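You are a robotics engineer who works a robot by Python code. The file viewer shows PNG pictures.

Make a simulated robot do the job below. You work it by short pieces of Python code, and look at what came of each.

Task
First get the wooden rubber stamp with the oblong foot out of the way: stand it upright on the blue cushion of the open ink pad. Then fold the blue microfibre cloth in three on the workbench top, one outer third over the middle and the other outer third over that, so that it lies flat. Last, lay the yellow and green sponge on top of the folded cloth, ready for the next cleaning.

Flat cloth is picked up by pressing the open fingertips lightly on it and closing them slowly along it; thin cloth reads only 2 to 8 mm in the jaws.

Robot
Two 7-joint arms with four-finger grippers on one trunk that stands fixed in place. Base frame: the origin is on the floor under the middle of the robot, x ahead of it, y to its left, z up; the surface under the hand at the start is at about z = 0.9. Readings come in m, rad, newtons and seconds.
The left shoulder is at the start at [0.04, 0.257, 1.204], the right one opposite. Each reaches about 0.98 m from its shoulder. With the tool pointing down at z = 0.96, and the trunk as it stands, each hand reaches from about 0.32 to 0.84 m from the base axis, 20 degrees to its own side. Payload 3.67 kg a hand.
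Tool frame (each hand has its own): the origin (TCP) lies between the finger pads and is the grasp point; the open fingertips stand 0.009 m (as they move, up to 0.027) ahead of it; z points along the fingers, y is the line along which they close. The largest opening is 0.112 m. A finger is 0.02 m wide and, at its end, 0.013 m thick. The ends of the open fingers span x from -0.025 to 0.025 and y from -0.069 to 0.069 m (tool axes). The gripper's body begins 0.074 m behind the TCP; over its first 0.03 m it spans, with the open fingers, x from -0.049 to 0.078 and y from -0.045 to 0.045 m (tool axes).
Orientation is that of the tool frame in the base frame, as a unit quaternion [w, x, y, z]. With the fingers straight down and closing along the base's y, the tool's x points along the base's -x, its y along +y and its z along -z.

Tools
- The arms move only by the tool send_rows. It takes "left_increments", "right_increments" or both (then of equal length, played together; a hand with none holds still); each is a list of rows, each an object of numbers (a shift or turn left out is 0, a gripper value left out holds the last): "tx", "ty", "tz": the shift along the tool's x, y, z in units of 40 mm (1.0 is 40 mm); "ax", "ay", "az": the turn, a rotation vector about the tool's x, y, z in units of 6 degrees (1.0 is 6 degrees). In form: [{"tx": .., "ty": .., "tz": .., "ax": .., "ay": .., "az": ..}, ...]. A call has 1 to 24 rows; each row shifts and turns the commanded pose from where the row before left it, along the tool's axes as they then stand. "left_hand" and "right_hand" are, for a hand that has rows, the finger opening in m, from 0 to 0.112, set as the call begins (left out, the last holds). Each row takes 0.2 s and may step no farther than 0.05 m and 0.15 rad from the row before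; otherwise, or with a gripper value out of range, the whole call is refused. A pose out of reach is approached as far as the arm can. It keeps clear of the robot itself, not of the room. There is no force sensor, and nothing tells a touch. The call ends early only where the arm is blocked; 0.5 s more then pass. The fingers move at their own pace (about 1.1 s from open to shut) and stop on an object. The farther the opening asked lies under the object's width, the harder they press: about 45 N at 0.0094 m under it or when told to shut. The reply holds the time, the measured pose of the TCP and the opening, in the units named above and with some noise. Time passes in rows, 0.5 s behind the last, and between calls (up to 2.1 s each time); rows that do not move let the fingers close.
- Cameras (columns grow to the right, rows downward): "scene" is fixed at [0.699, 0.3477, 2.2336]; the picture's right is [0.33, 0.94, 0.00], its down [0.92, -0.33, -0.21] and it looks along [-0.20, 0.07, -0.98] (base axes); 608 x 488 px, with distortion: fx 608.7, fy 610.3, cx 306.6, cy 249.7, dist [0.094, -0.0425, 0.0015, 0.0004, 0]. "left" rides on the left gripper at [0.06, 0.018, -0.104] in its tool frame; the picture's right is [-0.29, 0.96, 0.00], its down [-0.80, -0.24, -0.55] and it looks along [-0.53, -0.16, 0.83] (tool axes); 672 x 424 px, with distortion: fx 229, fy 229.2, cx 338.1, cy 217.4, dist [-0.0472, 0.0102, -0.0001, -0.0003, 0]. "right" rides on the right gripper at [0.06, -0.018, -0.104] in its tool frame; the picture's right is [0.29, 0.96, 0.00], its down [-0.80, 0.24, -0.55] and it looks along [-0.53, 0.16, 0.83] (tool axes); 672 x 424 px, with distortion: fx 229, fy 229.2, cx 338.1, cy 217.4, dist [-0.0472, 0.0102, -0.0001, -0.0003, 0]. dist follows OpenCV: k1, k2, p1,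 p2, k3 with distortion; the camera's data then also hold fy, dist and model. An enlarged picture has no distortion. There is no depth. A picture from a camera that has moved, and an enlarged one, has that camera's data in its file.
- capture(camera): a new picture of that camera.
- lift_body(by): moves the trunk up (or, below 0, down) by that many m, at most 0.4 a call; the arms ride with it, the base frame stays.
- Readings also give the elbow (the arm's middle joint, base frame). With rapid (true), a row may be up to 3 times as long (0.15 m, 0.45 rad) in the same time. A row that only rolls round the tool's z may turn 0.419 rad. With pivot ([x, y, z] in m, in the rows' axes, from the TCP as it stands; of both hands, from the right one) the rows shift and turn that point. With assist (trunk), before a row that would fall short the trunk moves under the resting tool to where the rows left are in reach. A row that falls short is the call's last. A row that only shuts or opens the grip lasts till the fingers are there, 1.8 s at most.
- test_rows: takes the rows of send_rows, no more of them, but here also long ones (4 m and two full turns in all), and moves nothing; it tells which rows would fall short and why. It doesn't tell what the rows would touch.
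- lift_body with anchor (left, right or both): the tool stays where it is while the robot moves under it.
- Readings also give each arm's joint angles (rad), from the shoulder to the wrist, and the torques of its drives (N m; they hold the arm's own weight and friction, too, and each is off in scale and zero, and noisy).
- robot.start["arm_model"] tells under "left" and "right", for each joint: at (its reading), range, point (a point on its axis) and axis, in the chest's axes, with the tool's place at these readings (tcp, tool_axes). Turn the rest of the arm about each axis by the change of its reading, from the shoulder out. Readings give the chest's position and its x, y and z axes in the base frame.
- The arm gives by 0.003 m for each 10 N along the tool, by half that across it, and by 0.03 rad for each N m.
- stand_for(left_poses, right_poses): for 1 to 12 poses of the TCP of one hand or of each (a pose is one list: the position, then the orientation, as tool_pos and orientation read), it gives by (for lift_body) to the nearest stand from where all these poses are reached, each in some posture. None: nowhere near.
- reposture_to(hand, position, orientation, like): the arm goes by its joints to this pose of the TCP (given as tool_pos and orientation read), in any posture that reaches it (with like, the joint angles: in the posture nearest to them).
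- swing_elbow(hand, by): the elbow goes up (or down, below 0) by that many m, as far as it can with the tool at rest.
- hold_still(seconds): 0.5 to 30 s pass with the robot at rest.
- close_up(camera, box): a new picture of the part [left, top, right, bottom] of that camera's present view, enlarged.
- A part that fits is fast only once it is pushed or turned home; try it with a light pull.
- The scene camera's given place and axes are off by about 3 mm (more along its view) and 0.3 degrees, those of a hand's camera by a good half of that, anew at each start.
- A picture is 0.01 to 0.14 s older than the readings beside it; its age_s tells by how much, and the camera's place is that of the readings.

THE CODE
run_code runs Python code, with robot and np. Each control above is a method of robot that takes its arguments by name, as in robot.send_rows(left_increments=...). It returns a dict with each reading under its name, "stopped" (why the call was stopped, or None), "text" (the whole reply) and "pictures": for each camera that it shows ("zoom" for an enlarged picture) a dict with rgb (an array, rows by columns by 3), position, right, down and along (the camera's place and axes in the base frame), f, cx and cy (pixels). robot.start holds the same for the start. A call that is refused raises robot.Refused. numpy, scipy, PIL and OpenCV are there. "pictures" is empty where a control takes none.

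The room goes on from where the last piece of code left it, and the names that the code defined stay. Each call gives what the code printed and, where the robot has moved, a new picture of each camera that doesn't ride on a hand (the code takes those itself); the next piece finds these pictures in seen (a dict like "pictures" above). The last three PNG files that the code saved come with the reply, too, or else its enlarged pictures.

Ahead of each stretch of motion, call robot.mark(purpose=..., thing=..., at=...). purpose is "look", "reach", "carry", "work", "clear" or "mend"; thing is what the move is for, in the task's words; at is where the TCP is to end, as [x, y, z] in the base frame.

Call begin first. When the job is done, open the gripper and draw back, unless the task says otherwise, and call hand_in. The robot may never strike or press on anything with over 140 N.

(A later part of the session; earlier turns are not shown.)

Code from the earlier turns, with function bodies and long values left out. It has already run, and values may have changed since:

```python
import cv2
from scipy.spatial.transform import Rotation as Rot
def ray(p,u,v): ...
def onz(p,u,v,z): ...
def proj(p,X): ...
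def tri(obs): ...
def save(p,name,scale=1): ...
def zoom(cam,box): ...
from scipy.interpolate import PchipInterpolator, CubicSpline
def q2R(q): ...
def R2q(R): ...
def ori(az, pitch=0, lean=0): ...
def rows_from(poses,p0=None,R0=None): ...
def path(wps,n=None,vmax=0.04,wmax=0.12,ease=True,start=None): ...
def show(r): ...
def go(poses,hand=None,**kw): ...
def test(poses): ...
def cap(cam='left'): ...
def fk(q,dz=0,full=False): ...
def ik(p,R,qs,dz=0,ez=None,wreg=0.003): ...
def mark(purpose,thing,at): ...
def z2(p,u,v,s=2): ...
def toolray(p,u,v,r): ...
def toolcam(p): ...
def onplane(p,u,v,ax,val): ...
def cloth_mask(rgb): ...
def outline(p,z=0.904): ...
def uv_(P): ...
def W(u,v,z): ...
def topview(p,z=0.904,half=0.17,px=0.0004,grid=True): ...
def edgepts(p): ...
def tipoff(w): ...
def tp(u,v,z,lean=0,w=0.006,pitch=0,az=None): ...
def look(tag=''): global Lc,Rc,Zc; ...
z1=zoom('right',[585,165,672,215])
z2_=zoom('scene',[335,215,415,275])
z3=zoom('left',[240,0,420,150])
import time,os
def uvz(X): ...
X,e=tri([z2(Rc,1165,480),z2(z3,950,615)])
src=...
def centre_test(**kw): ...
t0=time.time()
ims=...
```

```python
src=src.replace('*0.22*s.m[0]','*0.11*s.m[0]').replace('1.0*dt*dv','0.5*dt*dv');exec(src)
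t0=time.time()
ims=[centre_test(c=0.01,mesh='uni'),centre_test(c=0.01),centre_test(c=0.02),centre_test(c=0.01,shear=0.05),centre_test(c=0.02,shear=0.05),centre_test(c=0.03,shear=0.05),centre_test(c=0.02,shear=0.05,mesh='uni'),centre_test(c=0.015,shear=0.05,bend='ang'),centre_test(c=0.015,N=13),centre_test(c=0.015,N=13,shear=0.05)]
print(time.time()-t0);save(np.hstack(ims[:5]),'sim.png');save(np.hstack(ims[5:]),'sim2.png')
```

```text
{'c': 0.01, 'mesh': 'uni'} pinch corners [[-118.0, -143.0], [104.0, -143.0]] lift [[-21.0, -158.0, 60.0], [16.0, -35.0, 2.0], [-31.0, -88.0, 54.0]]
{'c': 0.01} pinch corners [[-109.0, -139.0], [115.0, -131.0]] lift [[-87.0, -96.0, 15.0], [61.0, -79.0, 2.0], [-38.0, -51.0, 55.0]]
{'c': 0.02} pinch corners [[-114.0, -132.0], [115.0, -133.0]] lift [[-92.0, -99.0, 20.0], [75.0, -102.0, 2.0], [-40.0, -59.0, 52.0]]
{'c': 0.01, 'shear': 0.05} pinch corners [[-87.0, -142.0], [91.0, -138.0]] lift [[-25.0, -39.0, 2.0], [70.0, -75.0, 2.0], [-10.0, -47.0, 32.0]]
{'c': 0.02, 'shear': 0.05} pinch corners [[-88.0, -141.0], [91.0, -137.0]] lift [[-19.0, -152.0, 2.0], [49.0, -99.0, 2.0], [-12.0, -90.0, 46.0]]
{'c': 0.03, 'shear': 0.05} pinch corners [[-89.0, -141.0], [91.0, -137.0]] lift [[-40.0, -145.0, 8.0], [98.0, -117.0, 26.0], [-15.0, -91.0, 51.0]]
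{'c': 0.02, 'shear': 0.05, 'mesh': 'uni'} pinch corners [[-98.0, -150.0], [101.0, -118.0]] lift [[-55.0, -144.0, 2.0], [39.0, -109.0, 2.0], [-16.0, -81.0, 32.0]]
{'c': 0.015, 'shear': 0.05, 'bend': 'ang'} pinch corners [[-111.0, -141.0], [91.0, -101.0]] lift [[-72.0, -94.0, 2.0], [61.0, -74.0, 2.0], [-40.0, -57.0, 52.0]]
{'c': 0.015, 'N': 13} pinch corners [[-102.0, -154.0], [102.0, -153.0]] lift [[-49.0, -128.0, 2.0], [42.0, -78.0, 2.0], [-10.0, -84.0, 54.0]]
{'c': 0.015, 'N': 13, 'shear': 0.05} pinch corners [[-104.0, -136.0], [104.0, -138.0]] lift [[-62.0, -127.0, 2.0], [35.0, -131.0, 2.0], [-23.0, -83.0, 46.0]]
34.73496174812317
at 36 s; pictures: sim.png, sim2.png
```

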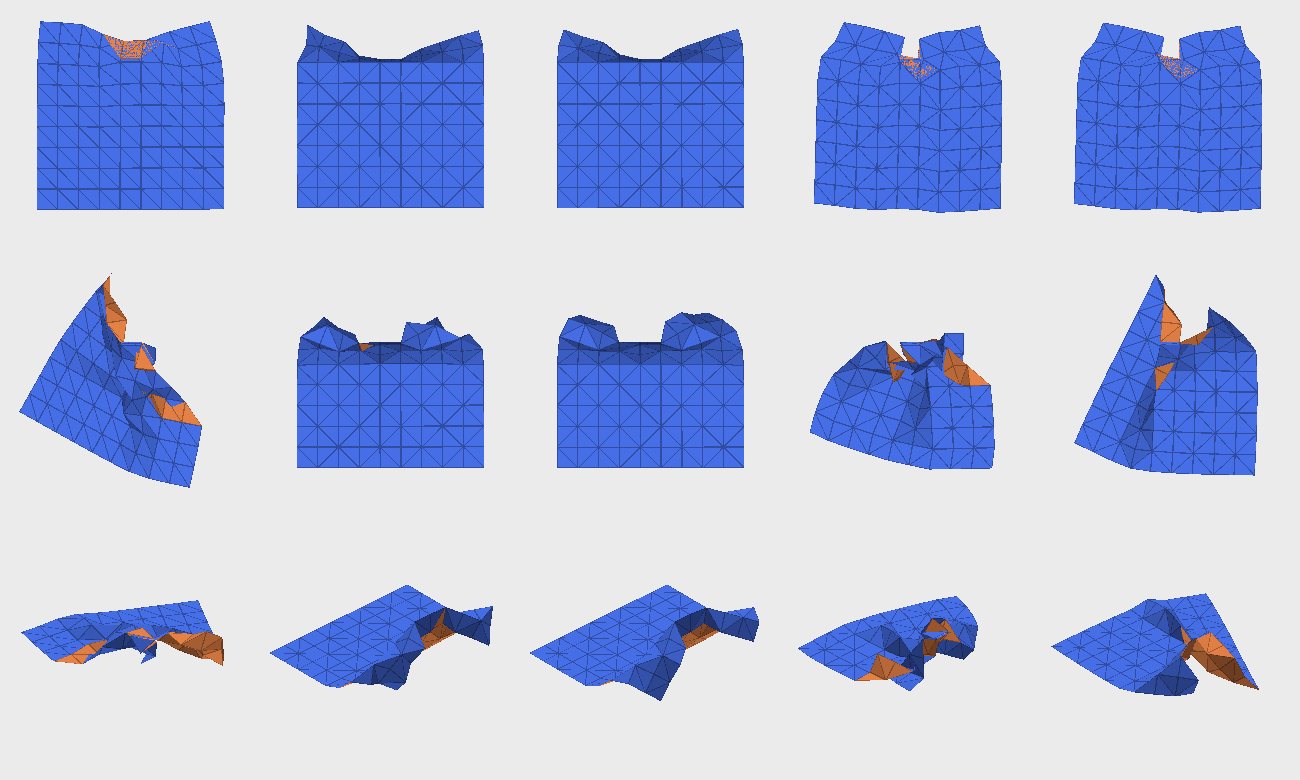

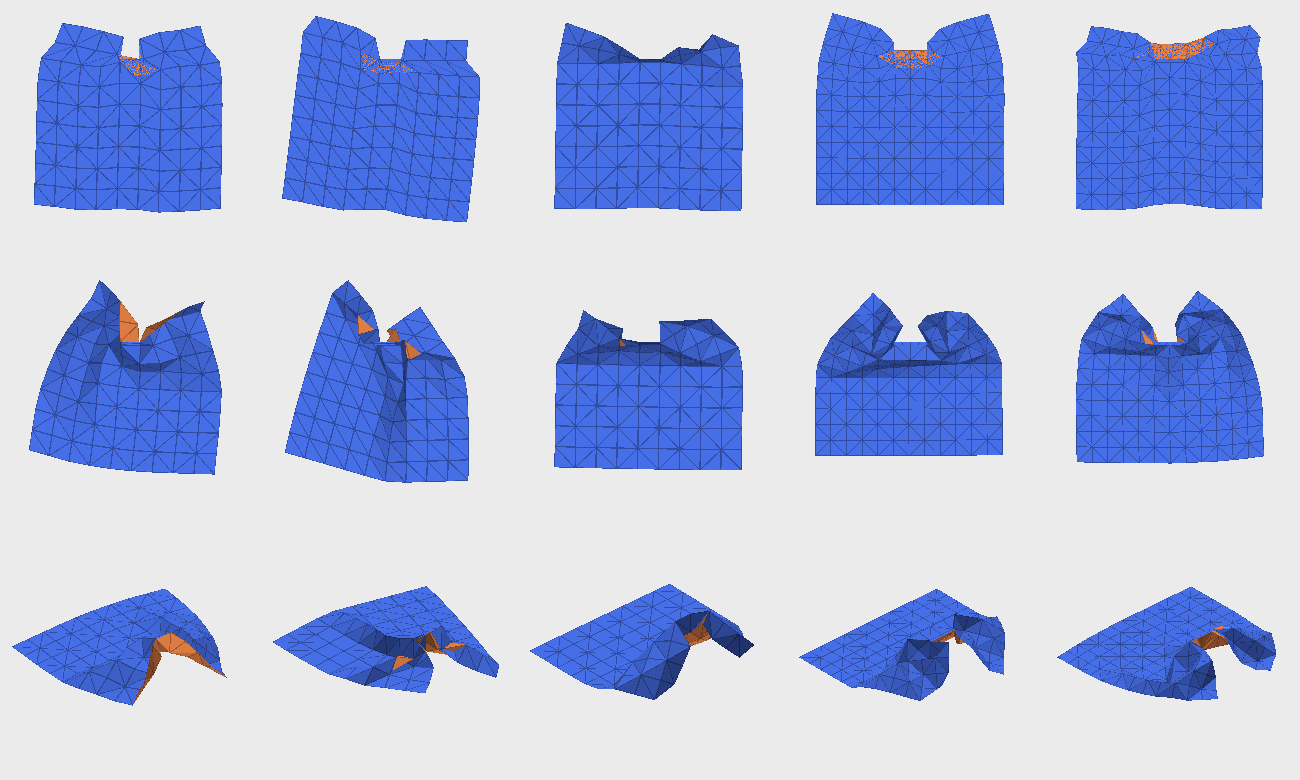

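```python
def pleat(n,h,gap):
    # n cells between two held lines 'gap' apart: offsets along and heights
    k=np.arange(n+1);m=n//2;mid=(n%2)*min(h,gap*0.6) if gap<n*h*0.999 else (n%2)*h
    if n%2 and gap>2*h: mid=h
    a=(gap-mid)/2/m;z=np.sqrt(max(h*h-a*a,0))
    off=np.array([j*a if j<=m else gap-(n-j)*a for j in k]);return off,np.minimum(k,n-k)*z
def centre_test(**kw):
    c=Cloth(selfc=False,**kw);N=c.N;cols=[i for i in range(N) if abs(c.x0[c.I(i,0),0])<0.026]
    jin=int(round(0.055/c.h));pi=np.array([c.I(i,j) for i in cols for j in range(jin+1)]);p0=c.x[pi].copy();g0=jin*c.h
    def f(t):
        gap=g0+(0.004-g0)*t;o,z=pleat(jin,c.h,gap);p=p0.copy();p[:,1]=np.tile(-0.1225+g0-0.022*t-gap+o,len(cols));p[:,2]+=np.tile(z,len(cols));return p
    c.run(1.0,pi,lambda t:f(t*t));p2=f(1);c.run(0.3,pi,lambda t:p2);a=c.draw(260);o1=c.x[[c.I(0,0),c.I(N-1,0)]].copy()
    c.run(1.2,pi,lambda t:p2+np.array([0,0.03*t**1.5,0.051*t]));c.run(0.4,pi,lambda t:p2+np.array([0,0.03,0.051]))
    print(kw,'pinch corners',(o1[:,:2]*1000).round().tolist(),'lift',(c.x[[c.I(0,0),c.I(N-1,0),c.I(cols[0]-1,0),c.I(cols[0]-2,0)]]*1000).round().tolist())
    return np.vstack([a,c.draw(260),c.draw(260,el=1.0,az=2.4)])
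t0=time.time()
ims=[centre_test(**k) for k in [dict(c=0.01,shear=0.05),dict(c=0.02,shear=0.05),dict(c=0.03,shear=0.05),dict(c=0.02,shear=0.05,mesh='uni'),dict(c=0.02,shear=0.05,N=9),dict(c=0.03,shear=0.05,N=9),dict(c=0.015,shear=0.05,N=11),dict(c=0.015,N=13,shear=0.05),dict(c=0.02,N=17,shear=0.1),dict(c=0.012,N=17,shear=0.1)]]
print(time.time()-t0);save(np.hstack(ims[:5]),'sim.png');save(np.hstack(ims[5:]),'sim2.png')
zz=zoom('right',[610,215,672,262]);save(zz,'z1.png',2)
```

```text
{'c': 0.01, 'shear': 0.05} pinch corners [[-110.0, -140.0], [113.0, -136.0]] lift [[-72.0, -109.0, 8.0], [56.0, -112.0, 2.0], [-38.0, -53.0, 52.0], [-42.0, -76.0, 38.0]]
{'c': 0.02, 'shear': 0.05} pinch corners [[-112.0, -137.0], [113.0, -137.0]] lift [[-45.0, -110.0, 2.0], [64.0, -120.0, 2.0], [-40.0, -69.0, 50.0], [-28.0, -94.0, 50.0]]
{'c': 0.03, 'shear': 0.05} pinch corners [[-112.0, -138.0], [111.0, -138.0]] lift [[-75.0, -123.0, 16.0], [71.0, -119.0, 2.0], [-29.0, -86.0, 55.0], [-45.0, -108.0, 59.0]]
{'c': 0.02, 'shear': 0.05, 'mesh': 'uni'} pinch corners [[-114.0, -135.0], [112.0, -137.0]] lift [[-82.0, -111.0, 10.0], [48.0, -111.0, 2.0], [-26.0, -88.0, 55.0], [-46.0, -82.0, 36.0]]
{'c': 0.02, 'shear': 0.05, 'N': 9} pinch corners [[-111.0, -137.0], [111.0, -137.0]] lift [[-75.0, -95.0, 2.0], [75.0, -95.0, 2.0], [-30.0, -51.0, 50.0], [-30.0, -80.0, 41.0]]
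{'c': 0.03, 'shear': 0.05, 'N': 9} pinch corners [[-111.0, -137.0], [111.0, -137.0]] lift [[-51.0, -117.0, 2.0], [51.0, -117.0, 2.0], [-22.0, -79.0, 52.0], [-33.0, -106.0, 59.0]]
{'c': 0.015, 'shear': 0.05, 'N': 11} pinch corners [[-112.0, -141.0], [112.0, -141.0]] lift [[-36.0, -92.0, 2.0], [36.0, -92.0, 2.0], [-49.0, -67.0, 50.0], [-28.0, -80.0, 48.0]]
{'c': 0.015, 'N': 13, 'shear': 0.05} pinch corners [[-104.0, -134.0], [104.0, -134.0]] lift [[-56.0, -111.0, 2.0], [56.0, -111.0, 2.0], [-12.0, -76.0, 50.0], [-21.0, -78.0, 32.0]]
{'c': 0.02, 'N': 17, 'shear': 0.1} pinch corners [[-108.0, -138.0], [108.0, -138.0]] lift [[-57.0, -113.0, 2.0], [57.0, -113.0, 2.0], [-18.0, -72.0, 53.0], [-20.0, -87.0, 57.0]]
{'c': 0.012, 'N': 17, 'shear': 0.1} pinch corners [[-107.0, -137.0], [107.0, -137.0]] lift [[-49.0, -108.0, 2.0], [49.0, -108.0, 2.0], [-18.0, -72.0, 53.0], [-21.0, -86.0, 59.0]]
46.00966763496399
at 36 s; pictures: sim.png, sim2.png, z1.png
```

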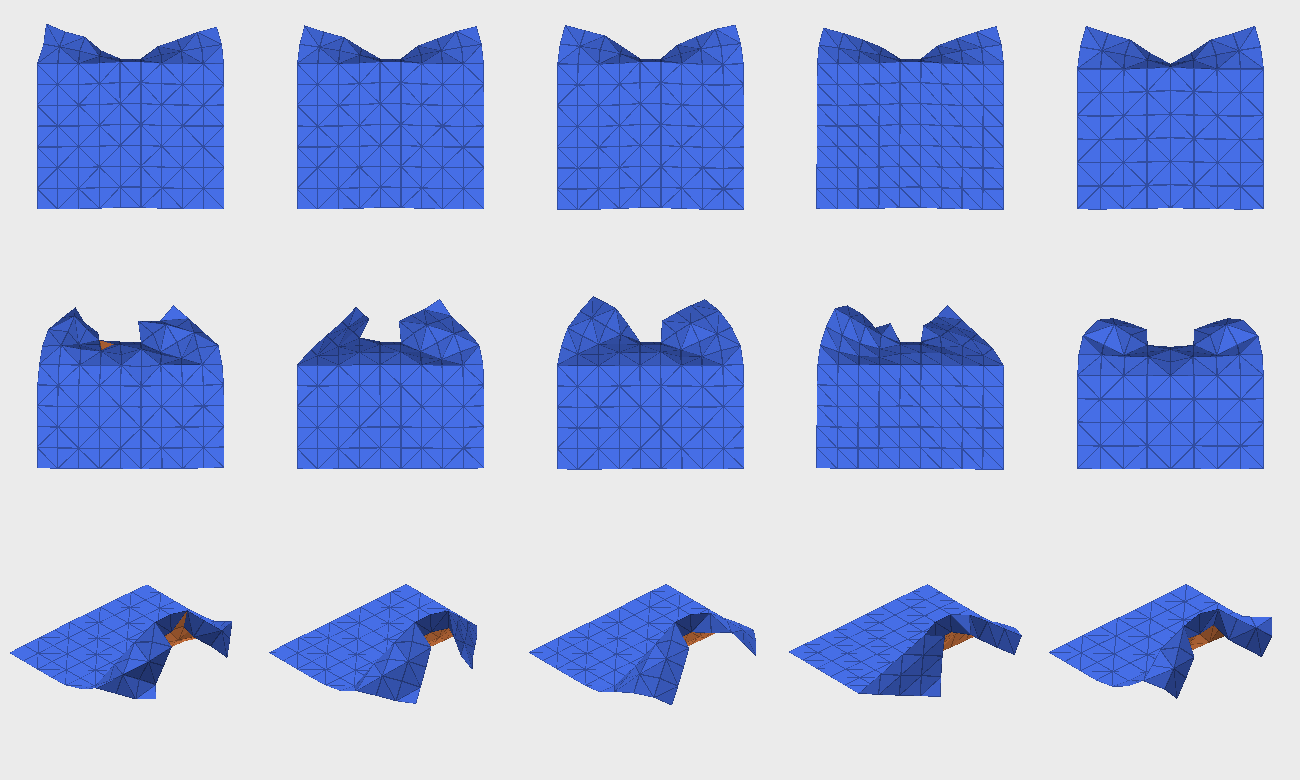

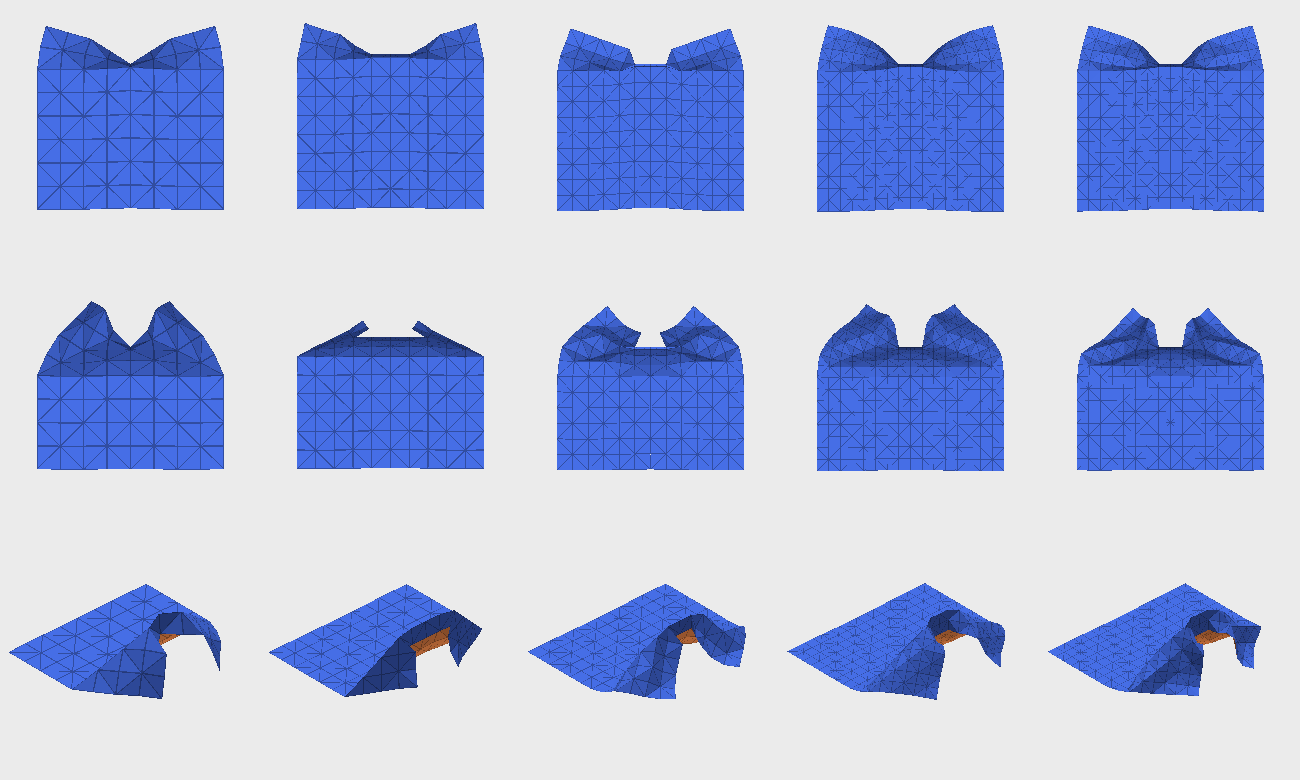

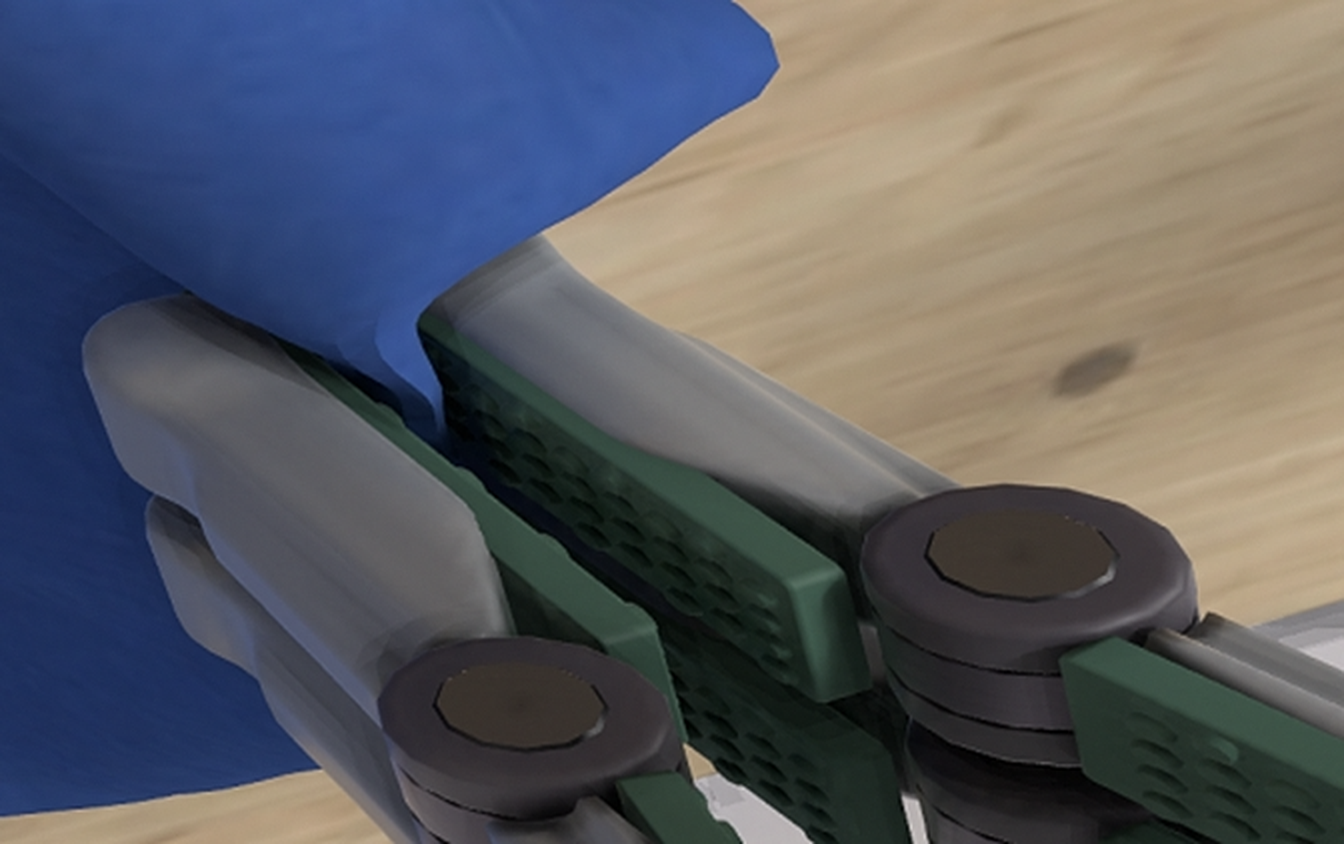

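```python
class Pinch:
    # kind 'V': jaws close across the lifted edge; 'U': along it. side -1/+1: which corner; edge: 0 near, 1 far
    def __init__(s,c,kind,side,n=2,m=1,inset=0,edge=0):
        N=c.N;s.c=c;s.kind=kind;s.n=n;s.m=m
        ii=lambda k:(k if side<0 else N-1-k);jj=lambda k:(k if edge==0 else N-1-k)
        if kind=='V': s.idx=np.array([[c.I(ii(inset+a),jj(b)) for b in range(n+1)] for a in range(m+1)])
        else: s.idx=np.array([[c.I(ii(inset+b),jj(a)) for b in range(n+1)] for a in range(m+1)])
        s.p0=c.x[s.idx].copy();s.d=(s.p0[:,-1]-s.p0[:,0]).mean(0);s.d[2]=0;s.d/=np.linalg.norm(s.d);s.pi=s.idx.ravel()
    def closing(s,t):
        g0=s.n*s.c.h;gap=g0+(0.004-g0)*t;o,z=pleat(s.n,s.c.h,gap)
        p=s.p0[:,-1:,:]+(o-gap)[None,:,None]*s.d;p=p.copy();p[...,2]+=z
        return (p*min(1,t*20)+s.p0*(1-min(1,t*20))).reshape(-1,3)
    def grip(s):
        s.p1=s.closing(1);s.o=s.p1.reshape(s.m+1,s.n+1,3)[0,-1].copy()
    def at(s,pos,ang): return Rot.from_euler('x',-ang,degrees=True).apply(s.p1-s.o)+pos
def carry(c,pins,fold_v,sg=1,ang=45,over=0.0,zend=0.012,T=1.6,hs=1.0):
    pi=np.concatenate([p.pi for p in pins])
    c.run(0.7,pi,lambda t:np.vstack([p.closing(t*t) for p in pins]))
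    for p in pins: p.grip()
    def f(t):
        t=t*t*(3-2*t);out=[]
        for p in pins:
            R=abs(fold_v-p.o[1]);pos=p.o.copy();pos[1]+=sg*(2*R+over)*(1-np.cos(np.pi*t))/2;pos[2]+=hs*(R+over/2)*np.sin(np.pi*t)*0.85+zend*t
            out.append(p.at(pos,sg*ang*t))
        return np.vstack(out)
    c.run(T,pi,f);pe=f(1);c.run(0.15,pi,lambda t:pe);im=c.draw(200);c.run(0.7);return im
def score(c):
    L=0.245;k=c.x0[:,1]<-L/6-1e-4;id_=c.x0.copy();id_[k,1]=-L/3-id_[k,1]
    e=np.linalg.norm((c.x-id_)[:,:2],axis=1)
    return 'flap err mean %.0f max %.0f base %.0f zmax %.0f'%(1e3*e[k].mean(),1e3*e[k].max(),1e3*e[~k].mean(),1e3*c.x[:,2].max())
def trial(kind,two,cl,ang=45,m=1,inset=0,n=2,**kw):
    c=Cloth(**cl)
    if two: a=carry(c,[Pinch(c,kind,s,n,m,inset) for s in (-1,1)],-0.245/6,ang=ang,**kw)
    else:
        carry(c,[Pinch(c,kind,-1,n,m,inset)],-0.245/6,ang=ang,**kw);a=c.draw(200)
    print(kind,two,cl,ang,m,inset,kw,score(c));return np.vstack([a,c.draw(200)])
t0=time.time();ims=[]
for cl in (dict(N=13,c=0.015,shear=0.1,dt=5e-4),dict(N=13,c=0.013,shear=0.1,dt=5e-4,bend='ang')):
    ims.append(np.hstack([trial('V',True,cl),trial('V',True,cl,ang=0),trial('U',True,cl,m=0),trial('U',True,cl,m=1,ang=60),trial('U',False,cl,m=1,ang=60),trial('V',False,cl)]))
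print(time.time()-t0);save(np.vstack(ims),'sim.png')
```

```text
V True {'N': 13, 'c': 0.015, 'shear': 0.1, 'dt': 0.0005} 45 1 0 {} flap err mean 10 max 41 base 0 zmax 8
V True {'N': 13, 'c': 0.015, 'shear': 0.1, 'dt': 0.0005} 0 1 0 {} flap err mean 10 max 41 base 0 zmax 8
U True {'N': 13, 'c': 0.015, 'shear': 0.1, 'dt': 0.0005} 45 0 0 {} flap err mean 39 max 75 base 7 zmax 33
U True {'N': 13, 'c': 0.015, 'shear': 0.1, 'dt': 0.0005} 60 1 0 {} flap err mean 45 max 74 base 12 zmax 17
U False {'N': 13, 'c': 0.015, 'shear': 0.1, 'dt': 0.0005} 60 1 0 {} flap err mean 52 max 156 base 7 zmax 27
V False {'N': 13, 'c': 0.015, 'shear': 0.1, 'dt': 0.0005} 45 1 0 {} flap err mean 63 max 165 base 2 zmax 27
V True {'N': 13, 'c': 0.013, 'shear': 0.1, 'dt': 0.0005, 'bend': 'ang'} 45 1 0 {} flap err mean 10 max 41 base 0 zmax 10
V True {'N': 13, 'c': 0.013, 'shear': 0.1, 'dt': 0.0005, 'bend': 'ang'} 0 1 0 {} flap err mean 10 max 41 base 0 zmax 10
U True {'N': 13, 'c': 0.013, 'shear': 0.1, 'dt': 0.0005, 'bend': 'ang'} 45 0 0 {} flap err mean 34 max 84 base 8 zmax 33
U True {'N': 13, 'c': 0.013, 'shear': 0.1, 'dt': 0.0005, 'bend': 'ang'} 60 1 0 {} flap err mean 51 max 82 base 14 zmax 9
U False {'N': 13, 'c': 0.013, 'shear': 0.1, 'dt': 0.0005, 'bend': 'ang'} 60 1 0 {} flap err mean 54 max 163 base 8 zmax 39
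V False {'N': 13, 'c': 0.013, 'shear': 0.1, 'dt': 0.0005, 'bend': 'ang'} 45 1 0 {} flap err mean 76 max 165 base 2 zmax 26
139.82679963111877
at 36 s; pictures: sim.png
```

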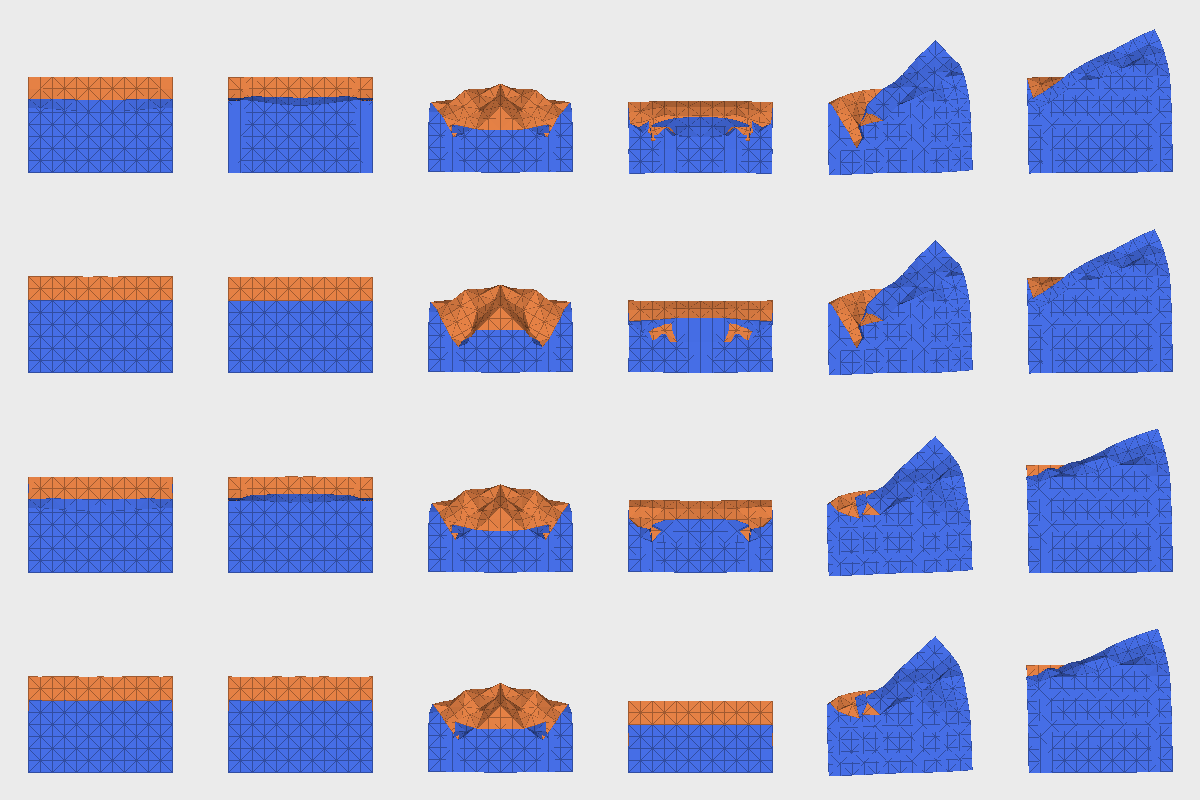

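```python
from scipy.interpolate import RectBivariateSpline
def centre_sim(**kw):
    c=Cloth(selfc=False,**kw);N=c.N;cols=[i for i in range(N) if abs(c.x0[c.I(i,0),0])<0.026]
    jin=int(round(0.055/c.h));pi=np.array([c.I(i,j) for i in cols for j in range(jin+1)]);p0=c.x[pi].copy();g0=jin*c.h
    def f(t):
        gap=g0+(0.004-g0)*t;o,z=pleat(jin,c.h,gap);p=p0.copy();p[:,1]=np.tile(-0.1225+g0-0.022*t-gap+o,len(cols));p[:,2]+=np.tile(z,len(cols));return p
    c.run(0.7,pi,lambda t:f(t*t));p2=f(1);c.run(0.2,pi,lambda t:p2);c.xp=c.x.copy()
    c.run(1.0,pi,lambda t:p2+np.array([0,0.03*t**1.5,0.051*t]));c.run(0.5,pi,lambda t:p2+np.array([0,0.03,0.051]))
    return c
def overlay(c,pic,x=None,sc=0.5):
    x=c.x if x is None else x
    X=np.array([W(a+0.003,b+0.002,0.901+z) for a,b,z in x]);P=proj(pic,X).reshape(c.N,c.N,2);im=pic['rgb'].copy()
    for i in range(c.N):
        cv2.polylines(im,[P[i].round().astype(np.int32)],False,(255,255,0),1);cv2.polylines(im,[P[:,i].round().astype(np.int32)],False,(255,255,0) if i else (255,0,0),1 if i else 2)
    return cv2.resize(im,None,fx=sc,fy=sc,interpolation=cv2.INTER_AREA)
zR=zoom('right',[560,155,672,260])
t0=time.time();rowsim=[]
for kw in [dict(N=11,c=0.015,bend='ang'),dict(N=11,c=0.02,bend='ang'),dict(N=11,c=0.026,bend='ang'),dict(N=13,c=0.015,bend='ang'),dict(N=13,c=0.02,bend='ang'),dict(N=15,c=0.017,bend='ang'),dict(N=11,c=0.025),dict(N=15,c=0.022)]:
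    c=centre_sim(shear=0.05,dt=5e-4,**kw);e=c.x[[c.I(i,0) for i in range(c.N//2+1)]]
    print(kw,(c.xp[0,:2]*1000).round(),(e*1000).round().astype(int).tolist())
    rowsim.append(np.vstack([overlay(c,zR),overlay(c,z3)]))
print(time.time()-t0);save(np.vstack([np.hstack(rowsim[:4]),np.hstack(rowsim[4:])]),'sim.png')
```

```text
{'N': 11, 'c': 0.015, 'bend': 'ang'} [-113. -140.] [[-46, -101, 2], [-41, -85, 19], [-34, -78, 41], [-47, -60, 52], [-24, -70, 53], [0, -70, 53]]
{'N': 11, 'c': 0.02, 'bend': 'ang'} [-113. -139.] [[-55, -111, 2], [-51, -110, 26], [-46, -108, 50], [-30, -92, 60], [-24, -70, 53], [0, -70, 53]]
{'N': 11, 'c': 0.026, 'bend': 'ang'} [-112. -139.] [[-79, -123, 16], [-65, -116, 36], [-52, -109, 55], [-35, -92, 55], [-24, -70, 53], [0, -70, 53]]
{'N': 13, 'c': 0.015, 'bend': 'ang'} [-107. -135.] [[-55, -111, 2], [-41, -96, 4], [-29, -86, 17], [-19, -79, 33], [-9, -74, 50], [-20, -57, 53], [0, -57, 53]]
{'N': 13, 'c': 0.02, 'bend': 'ang'} [-107. -135.] [[-63, -116, 2], [-49, -104, 10], [-36, -94, 23], [-24, -85, 37], [-12, -76, 50], [-20, -57, 53], [0, -57, 53]]
{'N': 15, 'c': 0.017, 'bend': 'ang'} [-113. -134.] [[-67, -121, 2], [-53, -112, 6], [-41, -105, 17], [-32, -100, 31], [-23, -96, 45], [-15, -83, 53], [-17, -66, 53], [0, -66, 53]]
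{'N': 11, 'c': 0.025} [-113. -139.] [[-68, -121, 11], [-60, -116, 33], [-51, -110, 55], [-39, -89, 52], [-24, -70, 53], [0, -70, 53]]
{'N': 15, 'c': 0.022} [-113. -133.] [[-73, -122, 2], [-60, -115, 10], [-47, -109, 21], [-36, -103, 33], [-25, -98, 46], [-18, -83, 50], [-17, -66, 53], [0, -66, 53]]
54.41355609893799
at 36 s; pictures: sim.png
```

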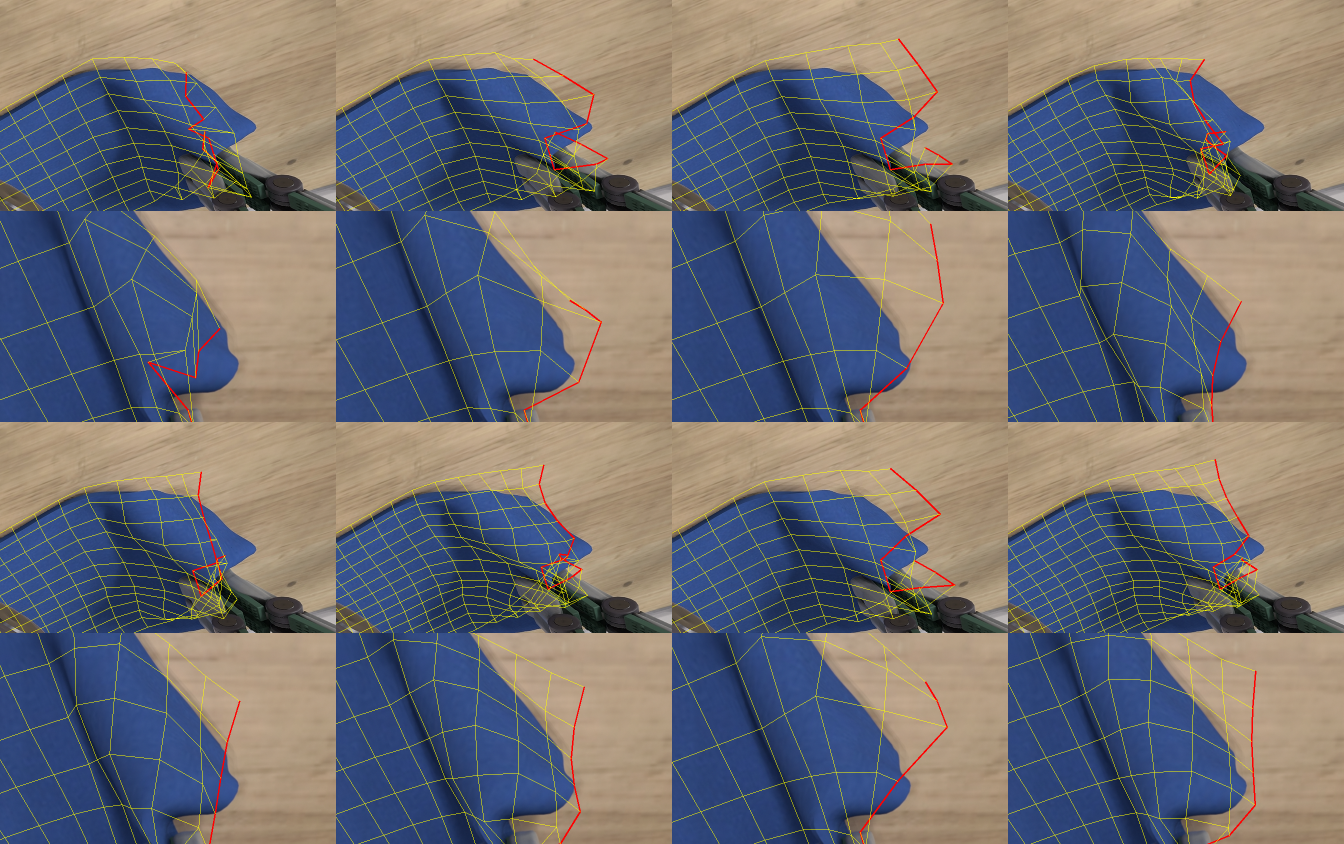

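```python
class DP:
    def __init__(s,c,side,k=2,edge=0,span=0.03):
        N=c.N;s.c=c;s.k=k;s.side=side
        ii=lambda a:(a if side<0 else N-1-a);jj=lambda a:(a if edge==0 else N-1-a);q=c.h/2**0.5
        L=[(i,j) for i in range(2*k+1) for j in range(2*k+1) if i+j<=2*k and abs(i-j)*q<=span]
        s.pi=np.array([c.I(ii(i),jj(j)) for i,j in L]);s.lev=np.array([i+j for i,j in L]);s.al=np.array([(i-j)*q for i,j in L]);s.q=q
        s.p0=c.x[s.pi].copy();s.o=c.x[c.I(ii(k),jj(k))].copy();s.o0=c.x0[c.I(ii(k),jj(k))].copy()
        s.d=s.o-c.x[c.I(ii(0),jj(0))];s.d[2]=0;s.d/=np.linalg.norm(s.d)
        s.a=np.array([s.d[1],-s.d[0],0]);s.a*=np.sign(s.a@(c.x[c.I(ii(1),jj(0))]-c.x[c.I(ii(0),jj(1))]));s.o[2]=c.r
    def closing(s,t):
        g0=2*s.k*s.q;gap=g0+(0.004-g0)*t;o,z=pleat(2*s.k,s.q,gap)
        p=s.o+np.outer(o[s.lev]-gap,s.d)+np.outer(s.al,s.a);p[:,2]+=z[s.lev];w=min(1,t*10)
        return p*w+s.p0*(1-w)
def dcarry(c,pins,fold_v,lean=35,zend=0.012,T=1.6,hs=0.85,yaw=1.0,over=(0,0),frames=None):
    pi=np.concatenate([p.pi for p in pins]);c.run(0.6,pi,lambda t:np.vstack([p.closing(t*t) for p in pins]))
    P1=[p.closing(1) for p in pins]
    def f(t):
        t=t*t*(3-2*t);out=[]
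        for p,p1 in zip(pins,P1):
            tgt=np.array([p.o0[0]+p.side*over[0],2*fold_v-p.o0[1]+over[1],p.o[2]]);R=abs(tgt[1]-p.o[1])/2
            pos=p.o+(tgt-p.o)*(1-np.cos(np.pi*t))/2;pos[2]+=hs*R*np.sin(np.pi*t)+zend*t
            de=np.array([p.side,1.0]);a=np.arctan2(de[1],de[0])-np.arctan2(p.d[1],p.d[0]);a=(a+np.pi)%(2*np.pi)-np.pi
            Rz=Rot.from_euler('z',a*t*yaw);d=Rz.apply(p.d);Rl=Rot.from_rotvec(np.cross([0,0,1],d)*np.radians(lean)*t)
            out.append((Rl*Rz).apply(p1-p.o)+pos)
        return np.vstack(out)
    c.run(T/2,pi,lambda t:f(t/2));m=c.draw(200,el=1.0,az=2.4);c.run(T/2,pi,lambda t:f(0.5+t/2));pe=f(1);c.run(0.15,pi,lambda t:pe);im=c.draw(200);c.run(0.7);return m,im
def dtrial(two,cl,k=2,**kw):
    c=Cloth(**cl)
    if two: m,a=dcarry(c,[DP(c,s,k) for s in (-1,1)],-0.245/6,**kw)
    else:
        dcarry(c,[DP(c,-1,k)],-0.245/6,**kw);m=c.draw(200);_,a=dcarry(c,[DP(c,1,k)],-0.245/6,**kw)
    print(two,cl,k,kw,score(c));return np.vstack([m,a,c.draw(200)])
t0=time.time();ims=[]
for cl in (dict(N=13,c=0.017,shear=0.05,dt=5e-4),dict(N=13,c=0.015,shear=0.05,dt=5e-4,bend='ang')):
    ims+=[dtrial(True,cl),dtrial(True,cl,k=1),dtrial(False,cl),dtrial(False,cl,k=1)]
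print(time.time()-t0);save(np.hstack(ims),'sim.png')
```

```text
True {'N': 13, 'c': 0.017, 'shear': 0.05, 'dt': 0.0005} 2 {} flap err mean 7 max 58 base 3 zmax 13
True {'N': 13, 'c': 0.017, 'shear': 0.05, 'dt': 0.0005} 1 {} flap err mean 0 max 0 base 0 zmax 5
False {'N': 13, 'c': 0.017, 'shear': 0.05, 'dt': 0.0005} 2 {} flap err mean 56 max 105 base 9 zmax 34
False {'N': 13, 'c': 0.017, 'shear': 0.05, 'dt': 0.0005} 1 {} flap err mean 58 max 133 base 15 zmax 26
True {'N': 13, 'c': 0.015, 'shear': 0.05, 'dt': 0.0005, 'bend': 'ang'} 2 {} flap err mean 7 max 58 base 2 zmax 11
True {'N': 13, 'c': 0.015, 'shear': 0.05, 'dt': 0.0005, 'bend': 'ang'} 1 {} flap err mean 1 max 1 base 0 zmax 7
False {'N': 13, 'c': 0.015, 'shear': 0.05, 'dt': 0.0005, 'bend': 'ang'} 2 {} flap err mean 83 max 171 base 20 zmax 37
False {'N': 13, 'c': 0.015, 'shear': 0.05, 'dt': 0.0005, 'bend': 'ang'} 1 {} flap err mean 52 max 109 base 14 zmax 39
123.02110552787781
at 36 s; pictures: sim.png
```

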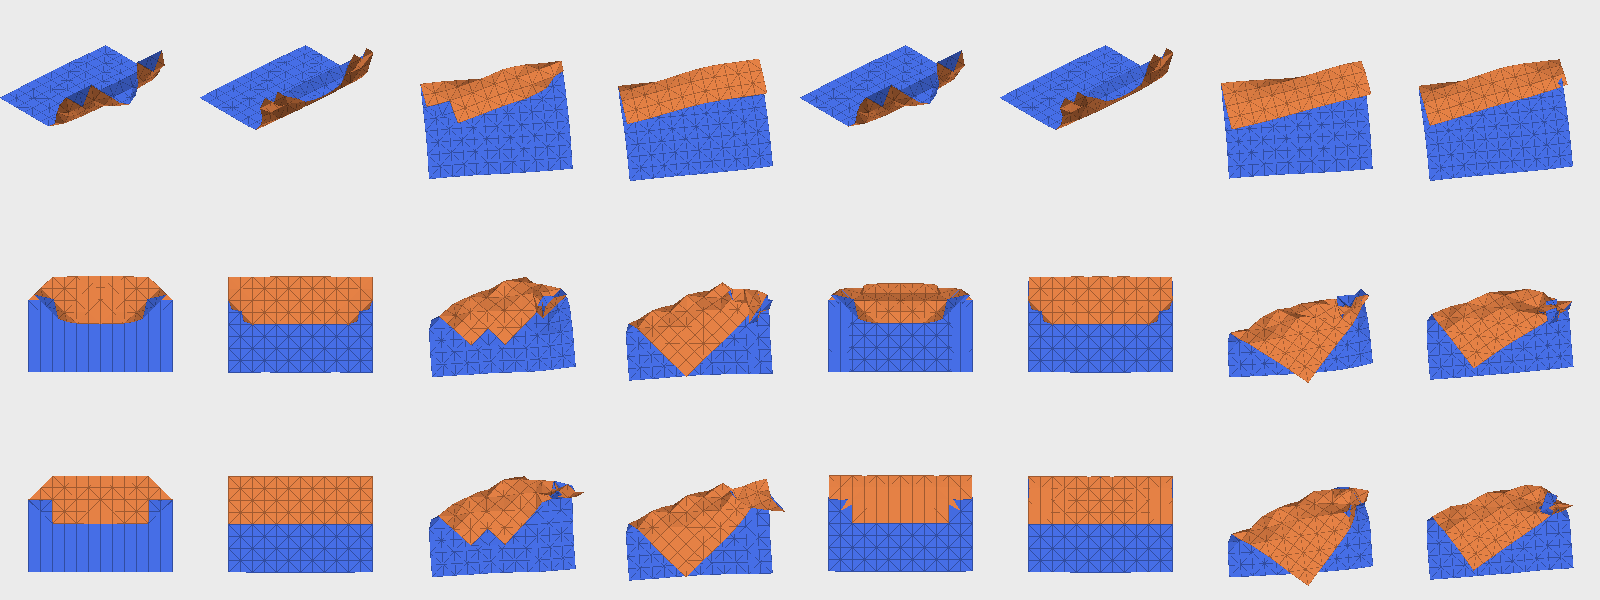

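```python
def rel_score(c):
    L=0.245;k=c.x0[:,1]<-L/6-1e-4;id_=c.x0.copy();id_[k,1]=-L/3-id_[k,1];b=c.x0[:,1]>0
    a0=c.x0[b,:2]-c.x0[b,:2].mean(0);a1=c.x[b,:2]-c.x[b,:2].mean(0);th=np.arctan2((a1[:,0]*a0[:,1]-a1[:,1]*a0[:,0]).sum(),(a0*a1).sum())
    X=(c.x[:,:2]-c.x[b,:2].mean(0))@np.array([[np.cos(th),np.sin(th)],[-np.sin(th),np.cos(th)]])+c.x0[b,:2].mean(0)
    e=np.linalg.norm(X-id_[:,:2],axis=1)
    return 'rot %.0f flap mean %.0f max %.0f A %s B %s zmax %.0f'%(np.degrees(th),1e3*e[k].mean(),1e3*e[k].max(),(1e3*X[0]).round(),(1e3*X[c.I(c.N-1,0)]).round(),1e3*c.x[:,2].max())
def one(cl,k=1,**kw):
    c=Cloth(**cl);m,a=dcarry(c,[DP(c,-1,k)],-0.245/6,**kw);print(cl,k,kw,rel_score(c));return np.vstack([m,c.draw(200)])
t0=time.time()
b1=dict(N=13,c=0.016,shear=0.05,dt=5e-4,bend='ang');b2=dict(N=11,c=0.014,shear=0.05,dt=5e-4,mu=0.8,muc=0.8)
ims=[[one(b,**kw) for kw in (dict(),dict(hs=0.5),dict(hs=1.3),dict(yaw=0.5),dict(over=(0.02,0.0),hs=0.6),dict(over=(0,0.03),hs=0.6),dict(yaw=1.3,hs=0.6))] for b in (b1,b2)]
print(time.time()-t0);save(np.vstack([np.hstack(r) for r in ims]),'sim.png')
```

```text
{'N': 13, 'c': 0.016, 'shear': 0.05, 'dt': 0.0005, 'bend': 'ang'} 1 {} rot 6 flap mean 28 max 47 A [-114.   32.] B [128.  -6.] zmax 22
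{'N': 13, 'c': 0.016, 'shear': 0.05, 'dt': 0.0005, 'bend': 'ang'} 1 {'hs': 0.5} rot 2 flap mean 13 max 77 A [-120.   41.] B [ 93. -30.] zmax 25
{'N': 13, 'c': 0.016, 'shear': 0.05, 'dt': 0.0005, 'bend': 'ang'} 1 {'hs': 1.3} rot 8 flap mean 26 max 49 A [-111.   39.] B [129.  -8.] zmax 22
{'N': 13, 'c': 0.016, 'shear': 0.05, 'dt': 0.0005, 'bend': 'ang'} 1 {'yaw': 0.5} rot 6 flap mean 100 max 164 A [-66. -76.] B [ 118. -123.] zmax 32
{'N': 13, 'c': 0.016, 'shear': 0.05, 'dt': 0.0005, 'bend': 'ang'} 1 {'over': (0.02, 0.0), 'hs': 0.6} rot 9 flap mean 41 max 42 A [-124.   -1.] B [121.  -1.] zmax 8
{'N': 13, 'c': 0.016, 'shear': 0.05, 'dt': 0.0005, 'bend': 'ang'} 1 {'over': (0, 0.03), 'hs': 0.6} rot 8 flap mean 9 max 52 A [-118.   41.] B [111. -10.] zmax 23
{'N': 13, 'c': 0.016, 'shear': 0.05, 'dt': 0.0005, 'bend': 'ang'} 1 {'yaw': 1.3, 'hs': 0.6} rot 3 flap mean 2 max 4 A [-124.   39.] B [121.  40.] zmax 11
{'N': 11, 'c': 0.014, 'shear': 0.05, 'dt': 0.0005, 'mu': 0.8, 'muc': 0.8} 1 {} rot 1 flap mean 28 max 56 A [-70.  22.] B [124. -10.] zmax 26
{'N': 11, 'c': 0.014, 'shear': 0.05, 'dt': 0.0005, 'mu': 0.8, 'muc': 0.8} 1 {'hs': 0.5} rot 0 flap mean 27 max 56 A [-70.  22.] B [125.  -6.] zmax 25
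{'N': 11, 'c': 0.014, 'shear': 0.05, 'dt': 0.0005, 'mu': 0.8, 'muc': 0.8} 1 {'hs': 1.3} rot 2 flap mean 42 max 116 A [-111.   26.] B [104. -74.] zmax 28
{'N': 11, 'c': 0.014, 'shear': 0.05, 'dt': 0.0005, 'mu': 0.8, 'muc': 0.8} 1 {'yaw': 0.5} rot 0 flap mean 43 max 134 A [-67.  21.] B [ 90. -89.] zmax 30
{'N': 11, 'c': 0.014, 'shear': 0.05, 'dt': 0.0005, 'mu': 0.8, 'muc': 0.8} 1 {'over': (0.02, 0.0), 'hs': 0.6} rot 4 flap mean 21 max 79 A [-78. -25.] B [119.  18.] zmax 15
{'N': 11, 'c': 0.014, 'shear': 0.05, 'dt': 0.0005, 'mu': 0.8, 'muc': 0.8} 1 {'over': (0, 0.03), 'hs': 0.6} rot 1 flap mean 25 max 49 A [-77.  22.] B [120.  11.] zmax 29
{'N': 11, 'c': 0.014, 'shear': 0.05, 'dt': 0.0005, 'mu': 0.8, 'muc': 0.8} 1 {'yaw': 1.3, 'hs': 0.6} rot 0 flap mean 22 max 83 A [-77. -25.] B [ 71. -24.] zmax 8
156.09070086479187
at 36 s; pictures: sim.png
```

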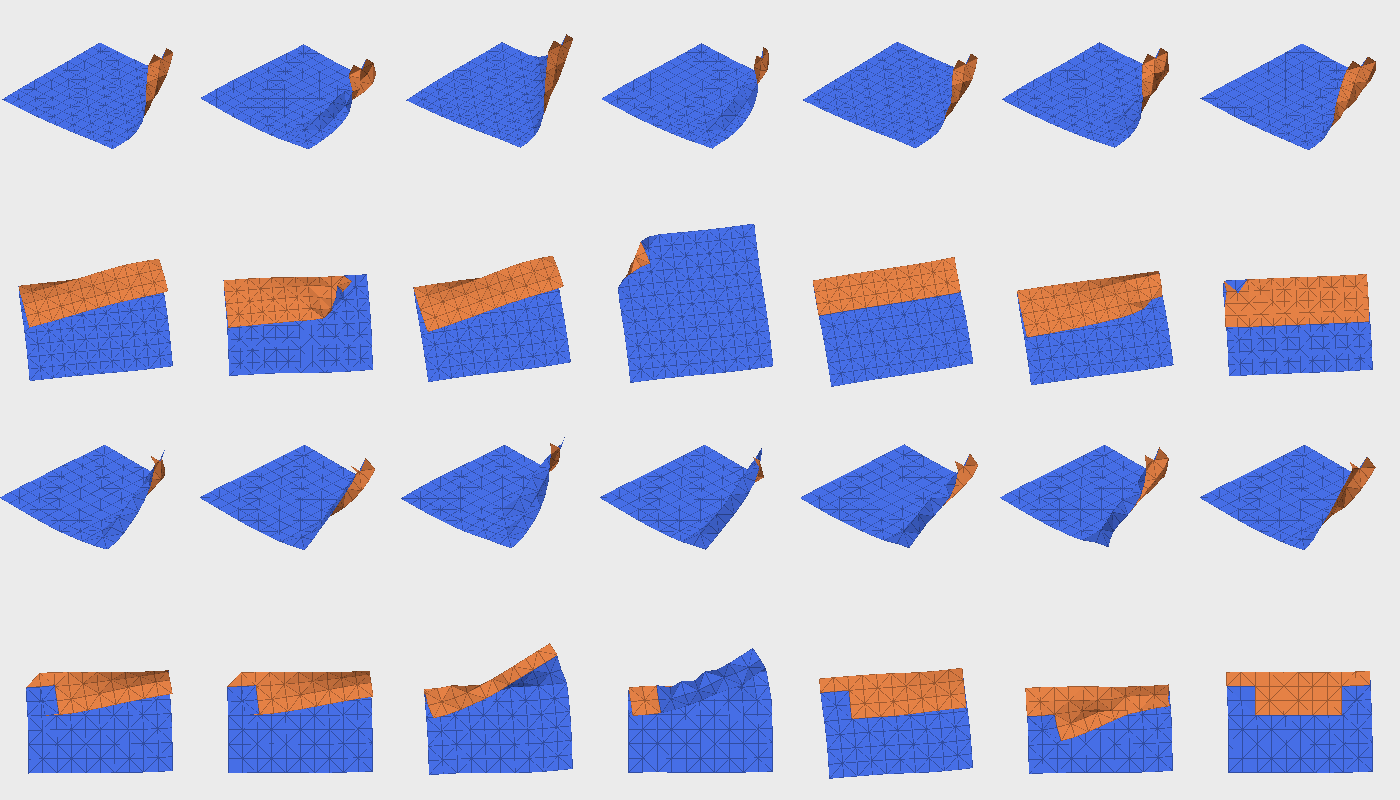

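```python
import copy
def lifted(**kw):
    c=Cloth(selfc=True,**kw);N=c.N;cols=[i for i in range(N) if abs(c.x0[c.I(i,0),0])<0.026]
    jin=int(round(0.055/c.h));pi=np.array([c.I(i,j) for i in cols for j in range(jin+1)]);p0=c.x[pi].copy();g0=jin*c.h
    def f(t):
        gap=g0+(0.004-g0)*t;o,z=pleat(jin,c.h,gap);p=p0.copy();p[:,1]=np.tile(-0.1225+g0-0.022*t-gap+o,len(cols));p[:,2]+=np.tile(z,len(cols));return p
    c.run(0.5,pi,lambda t:f(t*t));p2=f(1)
    c.run(1.0,pi,lambda t:p2+np.array([0,0.03*t**1.5,0.051*t]));c.run(0.3,pi,lambda t:p2+np.array([0,0.03,0.051]))
    return c,pi,f
def putback(L,wps):
    c,pi,f=L;c=copy.deepcopy(c);p2=f(1);wps=np.array(wps);g=PchipInterpolator(np.linspace(0,1,len(wps)),wps)
    c.run(1.5,pi,lambda t:p2+np.r_[0,g(t)]);a=c.draw(200)
    c.run(0.6,pi,lambda t:f(1-t*0.999)+np.array([0,-0.022*t+wps[-1][0],0]));c.run(0.3)
    print((c.x[[0,c.I(c.N-1,0)]]*1000).round().tolist(),c.x[:,2].max().round(3));return np.vstack([a,c.draw(200)])
t0=time.time();ims=[]
for kw in (dict(N=11,c=0.016,bend='ang',mu=0.5),dict(N=11,c=0.016,mu=0.8),dict(N=13,c=0.013,bend='ang',mu=0.5)):
    L=lifted(shear=0.05,dt=5e-4,**kw);print(kw)
    ims.append(np.hstack([putback(L,w) for w in ([(0.03,0.051),(0.011,0.025),(0,0)],[(0.03,0.051),(0.03,0.025),(0.022,0.006),(0,0)],[(0.03,0.051),(0.045,0.03),(0.04,0.01),(0.02,0.004),(0,0)])]))
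print(time.time()-t0);save(np.vstack([np.hstack(ims[:2]),np.hstack([ims[2],ims[2]*0])]),'sim.png')
```

```text
{'N': 11, 'c': 0.016, 'bend': 'ang', 'mu': 0.5}
[[-119.0, -127.0, 2.0], [119.0, -127.0, 2.0]] 0.026
[[-122.0, -142.0, 2.0], [122.0, -142.0, 2.0]] 0.002
[[-97.0, -164.0, 10.0], [97.0, -164.0, 10.0]] 0.034
{'N': 11, 'c': 0.016, 'mu': 0.8}
[[-39.0, -97.0, 2.0], [39.0, -97.0, 2.0]] 0.026
[[-58.0, -105.0, 3.0], [58.0, -105.0, 3.0]] 0.032
[[-40.0, -134.0, 2.0], [40.0, -134.0, 2.0]] 0.036
{'N': 13, 'c': 0.013, 'bend': 'ang', 'mu': 0.5}
[[-77.0, -125.0, 2.0], [77.0, -125.0, 2.0]] 0.027
[[-123.0, -137.0, 2.0], [123.0, -137.0, 2.0]] 0.002
[[-70.0, -134.0, 2.0], [70.0, -134.0, 2.0]] 0.029
71.55872917175293
at 36 s; pictures: sim.png
```

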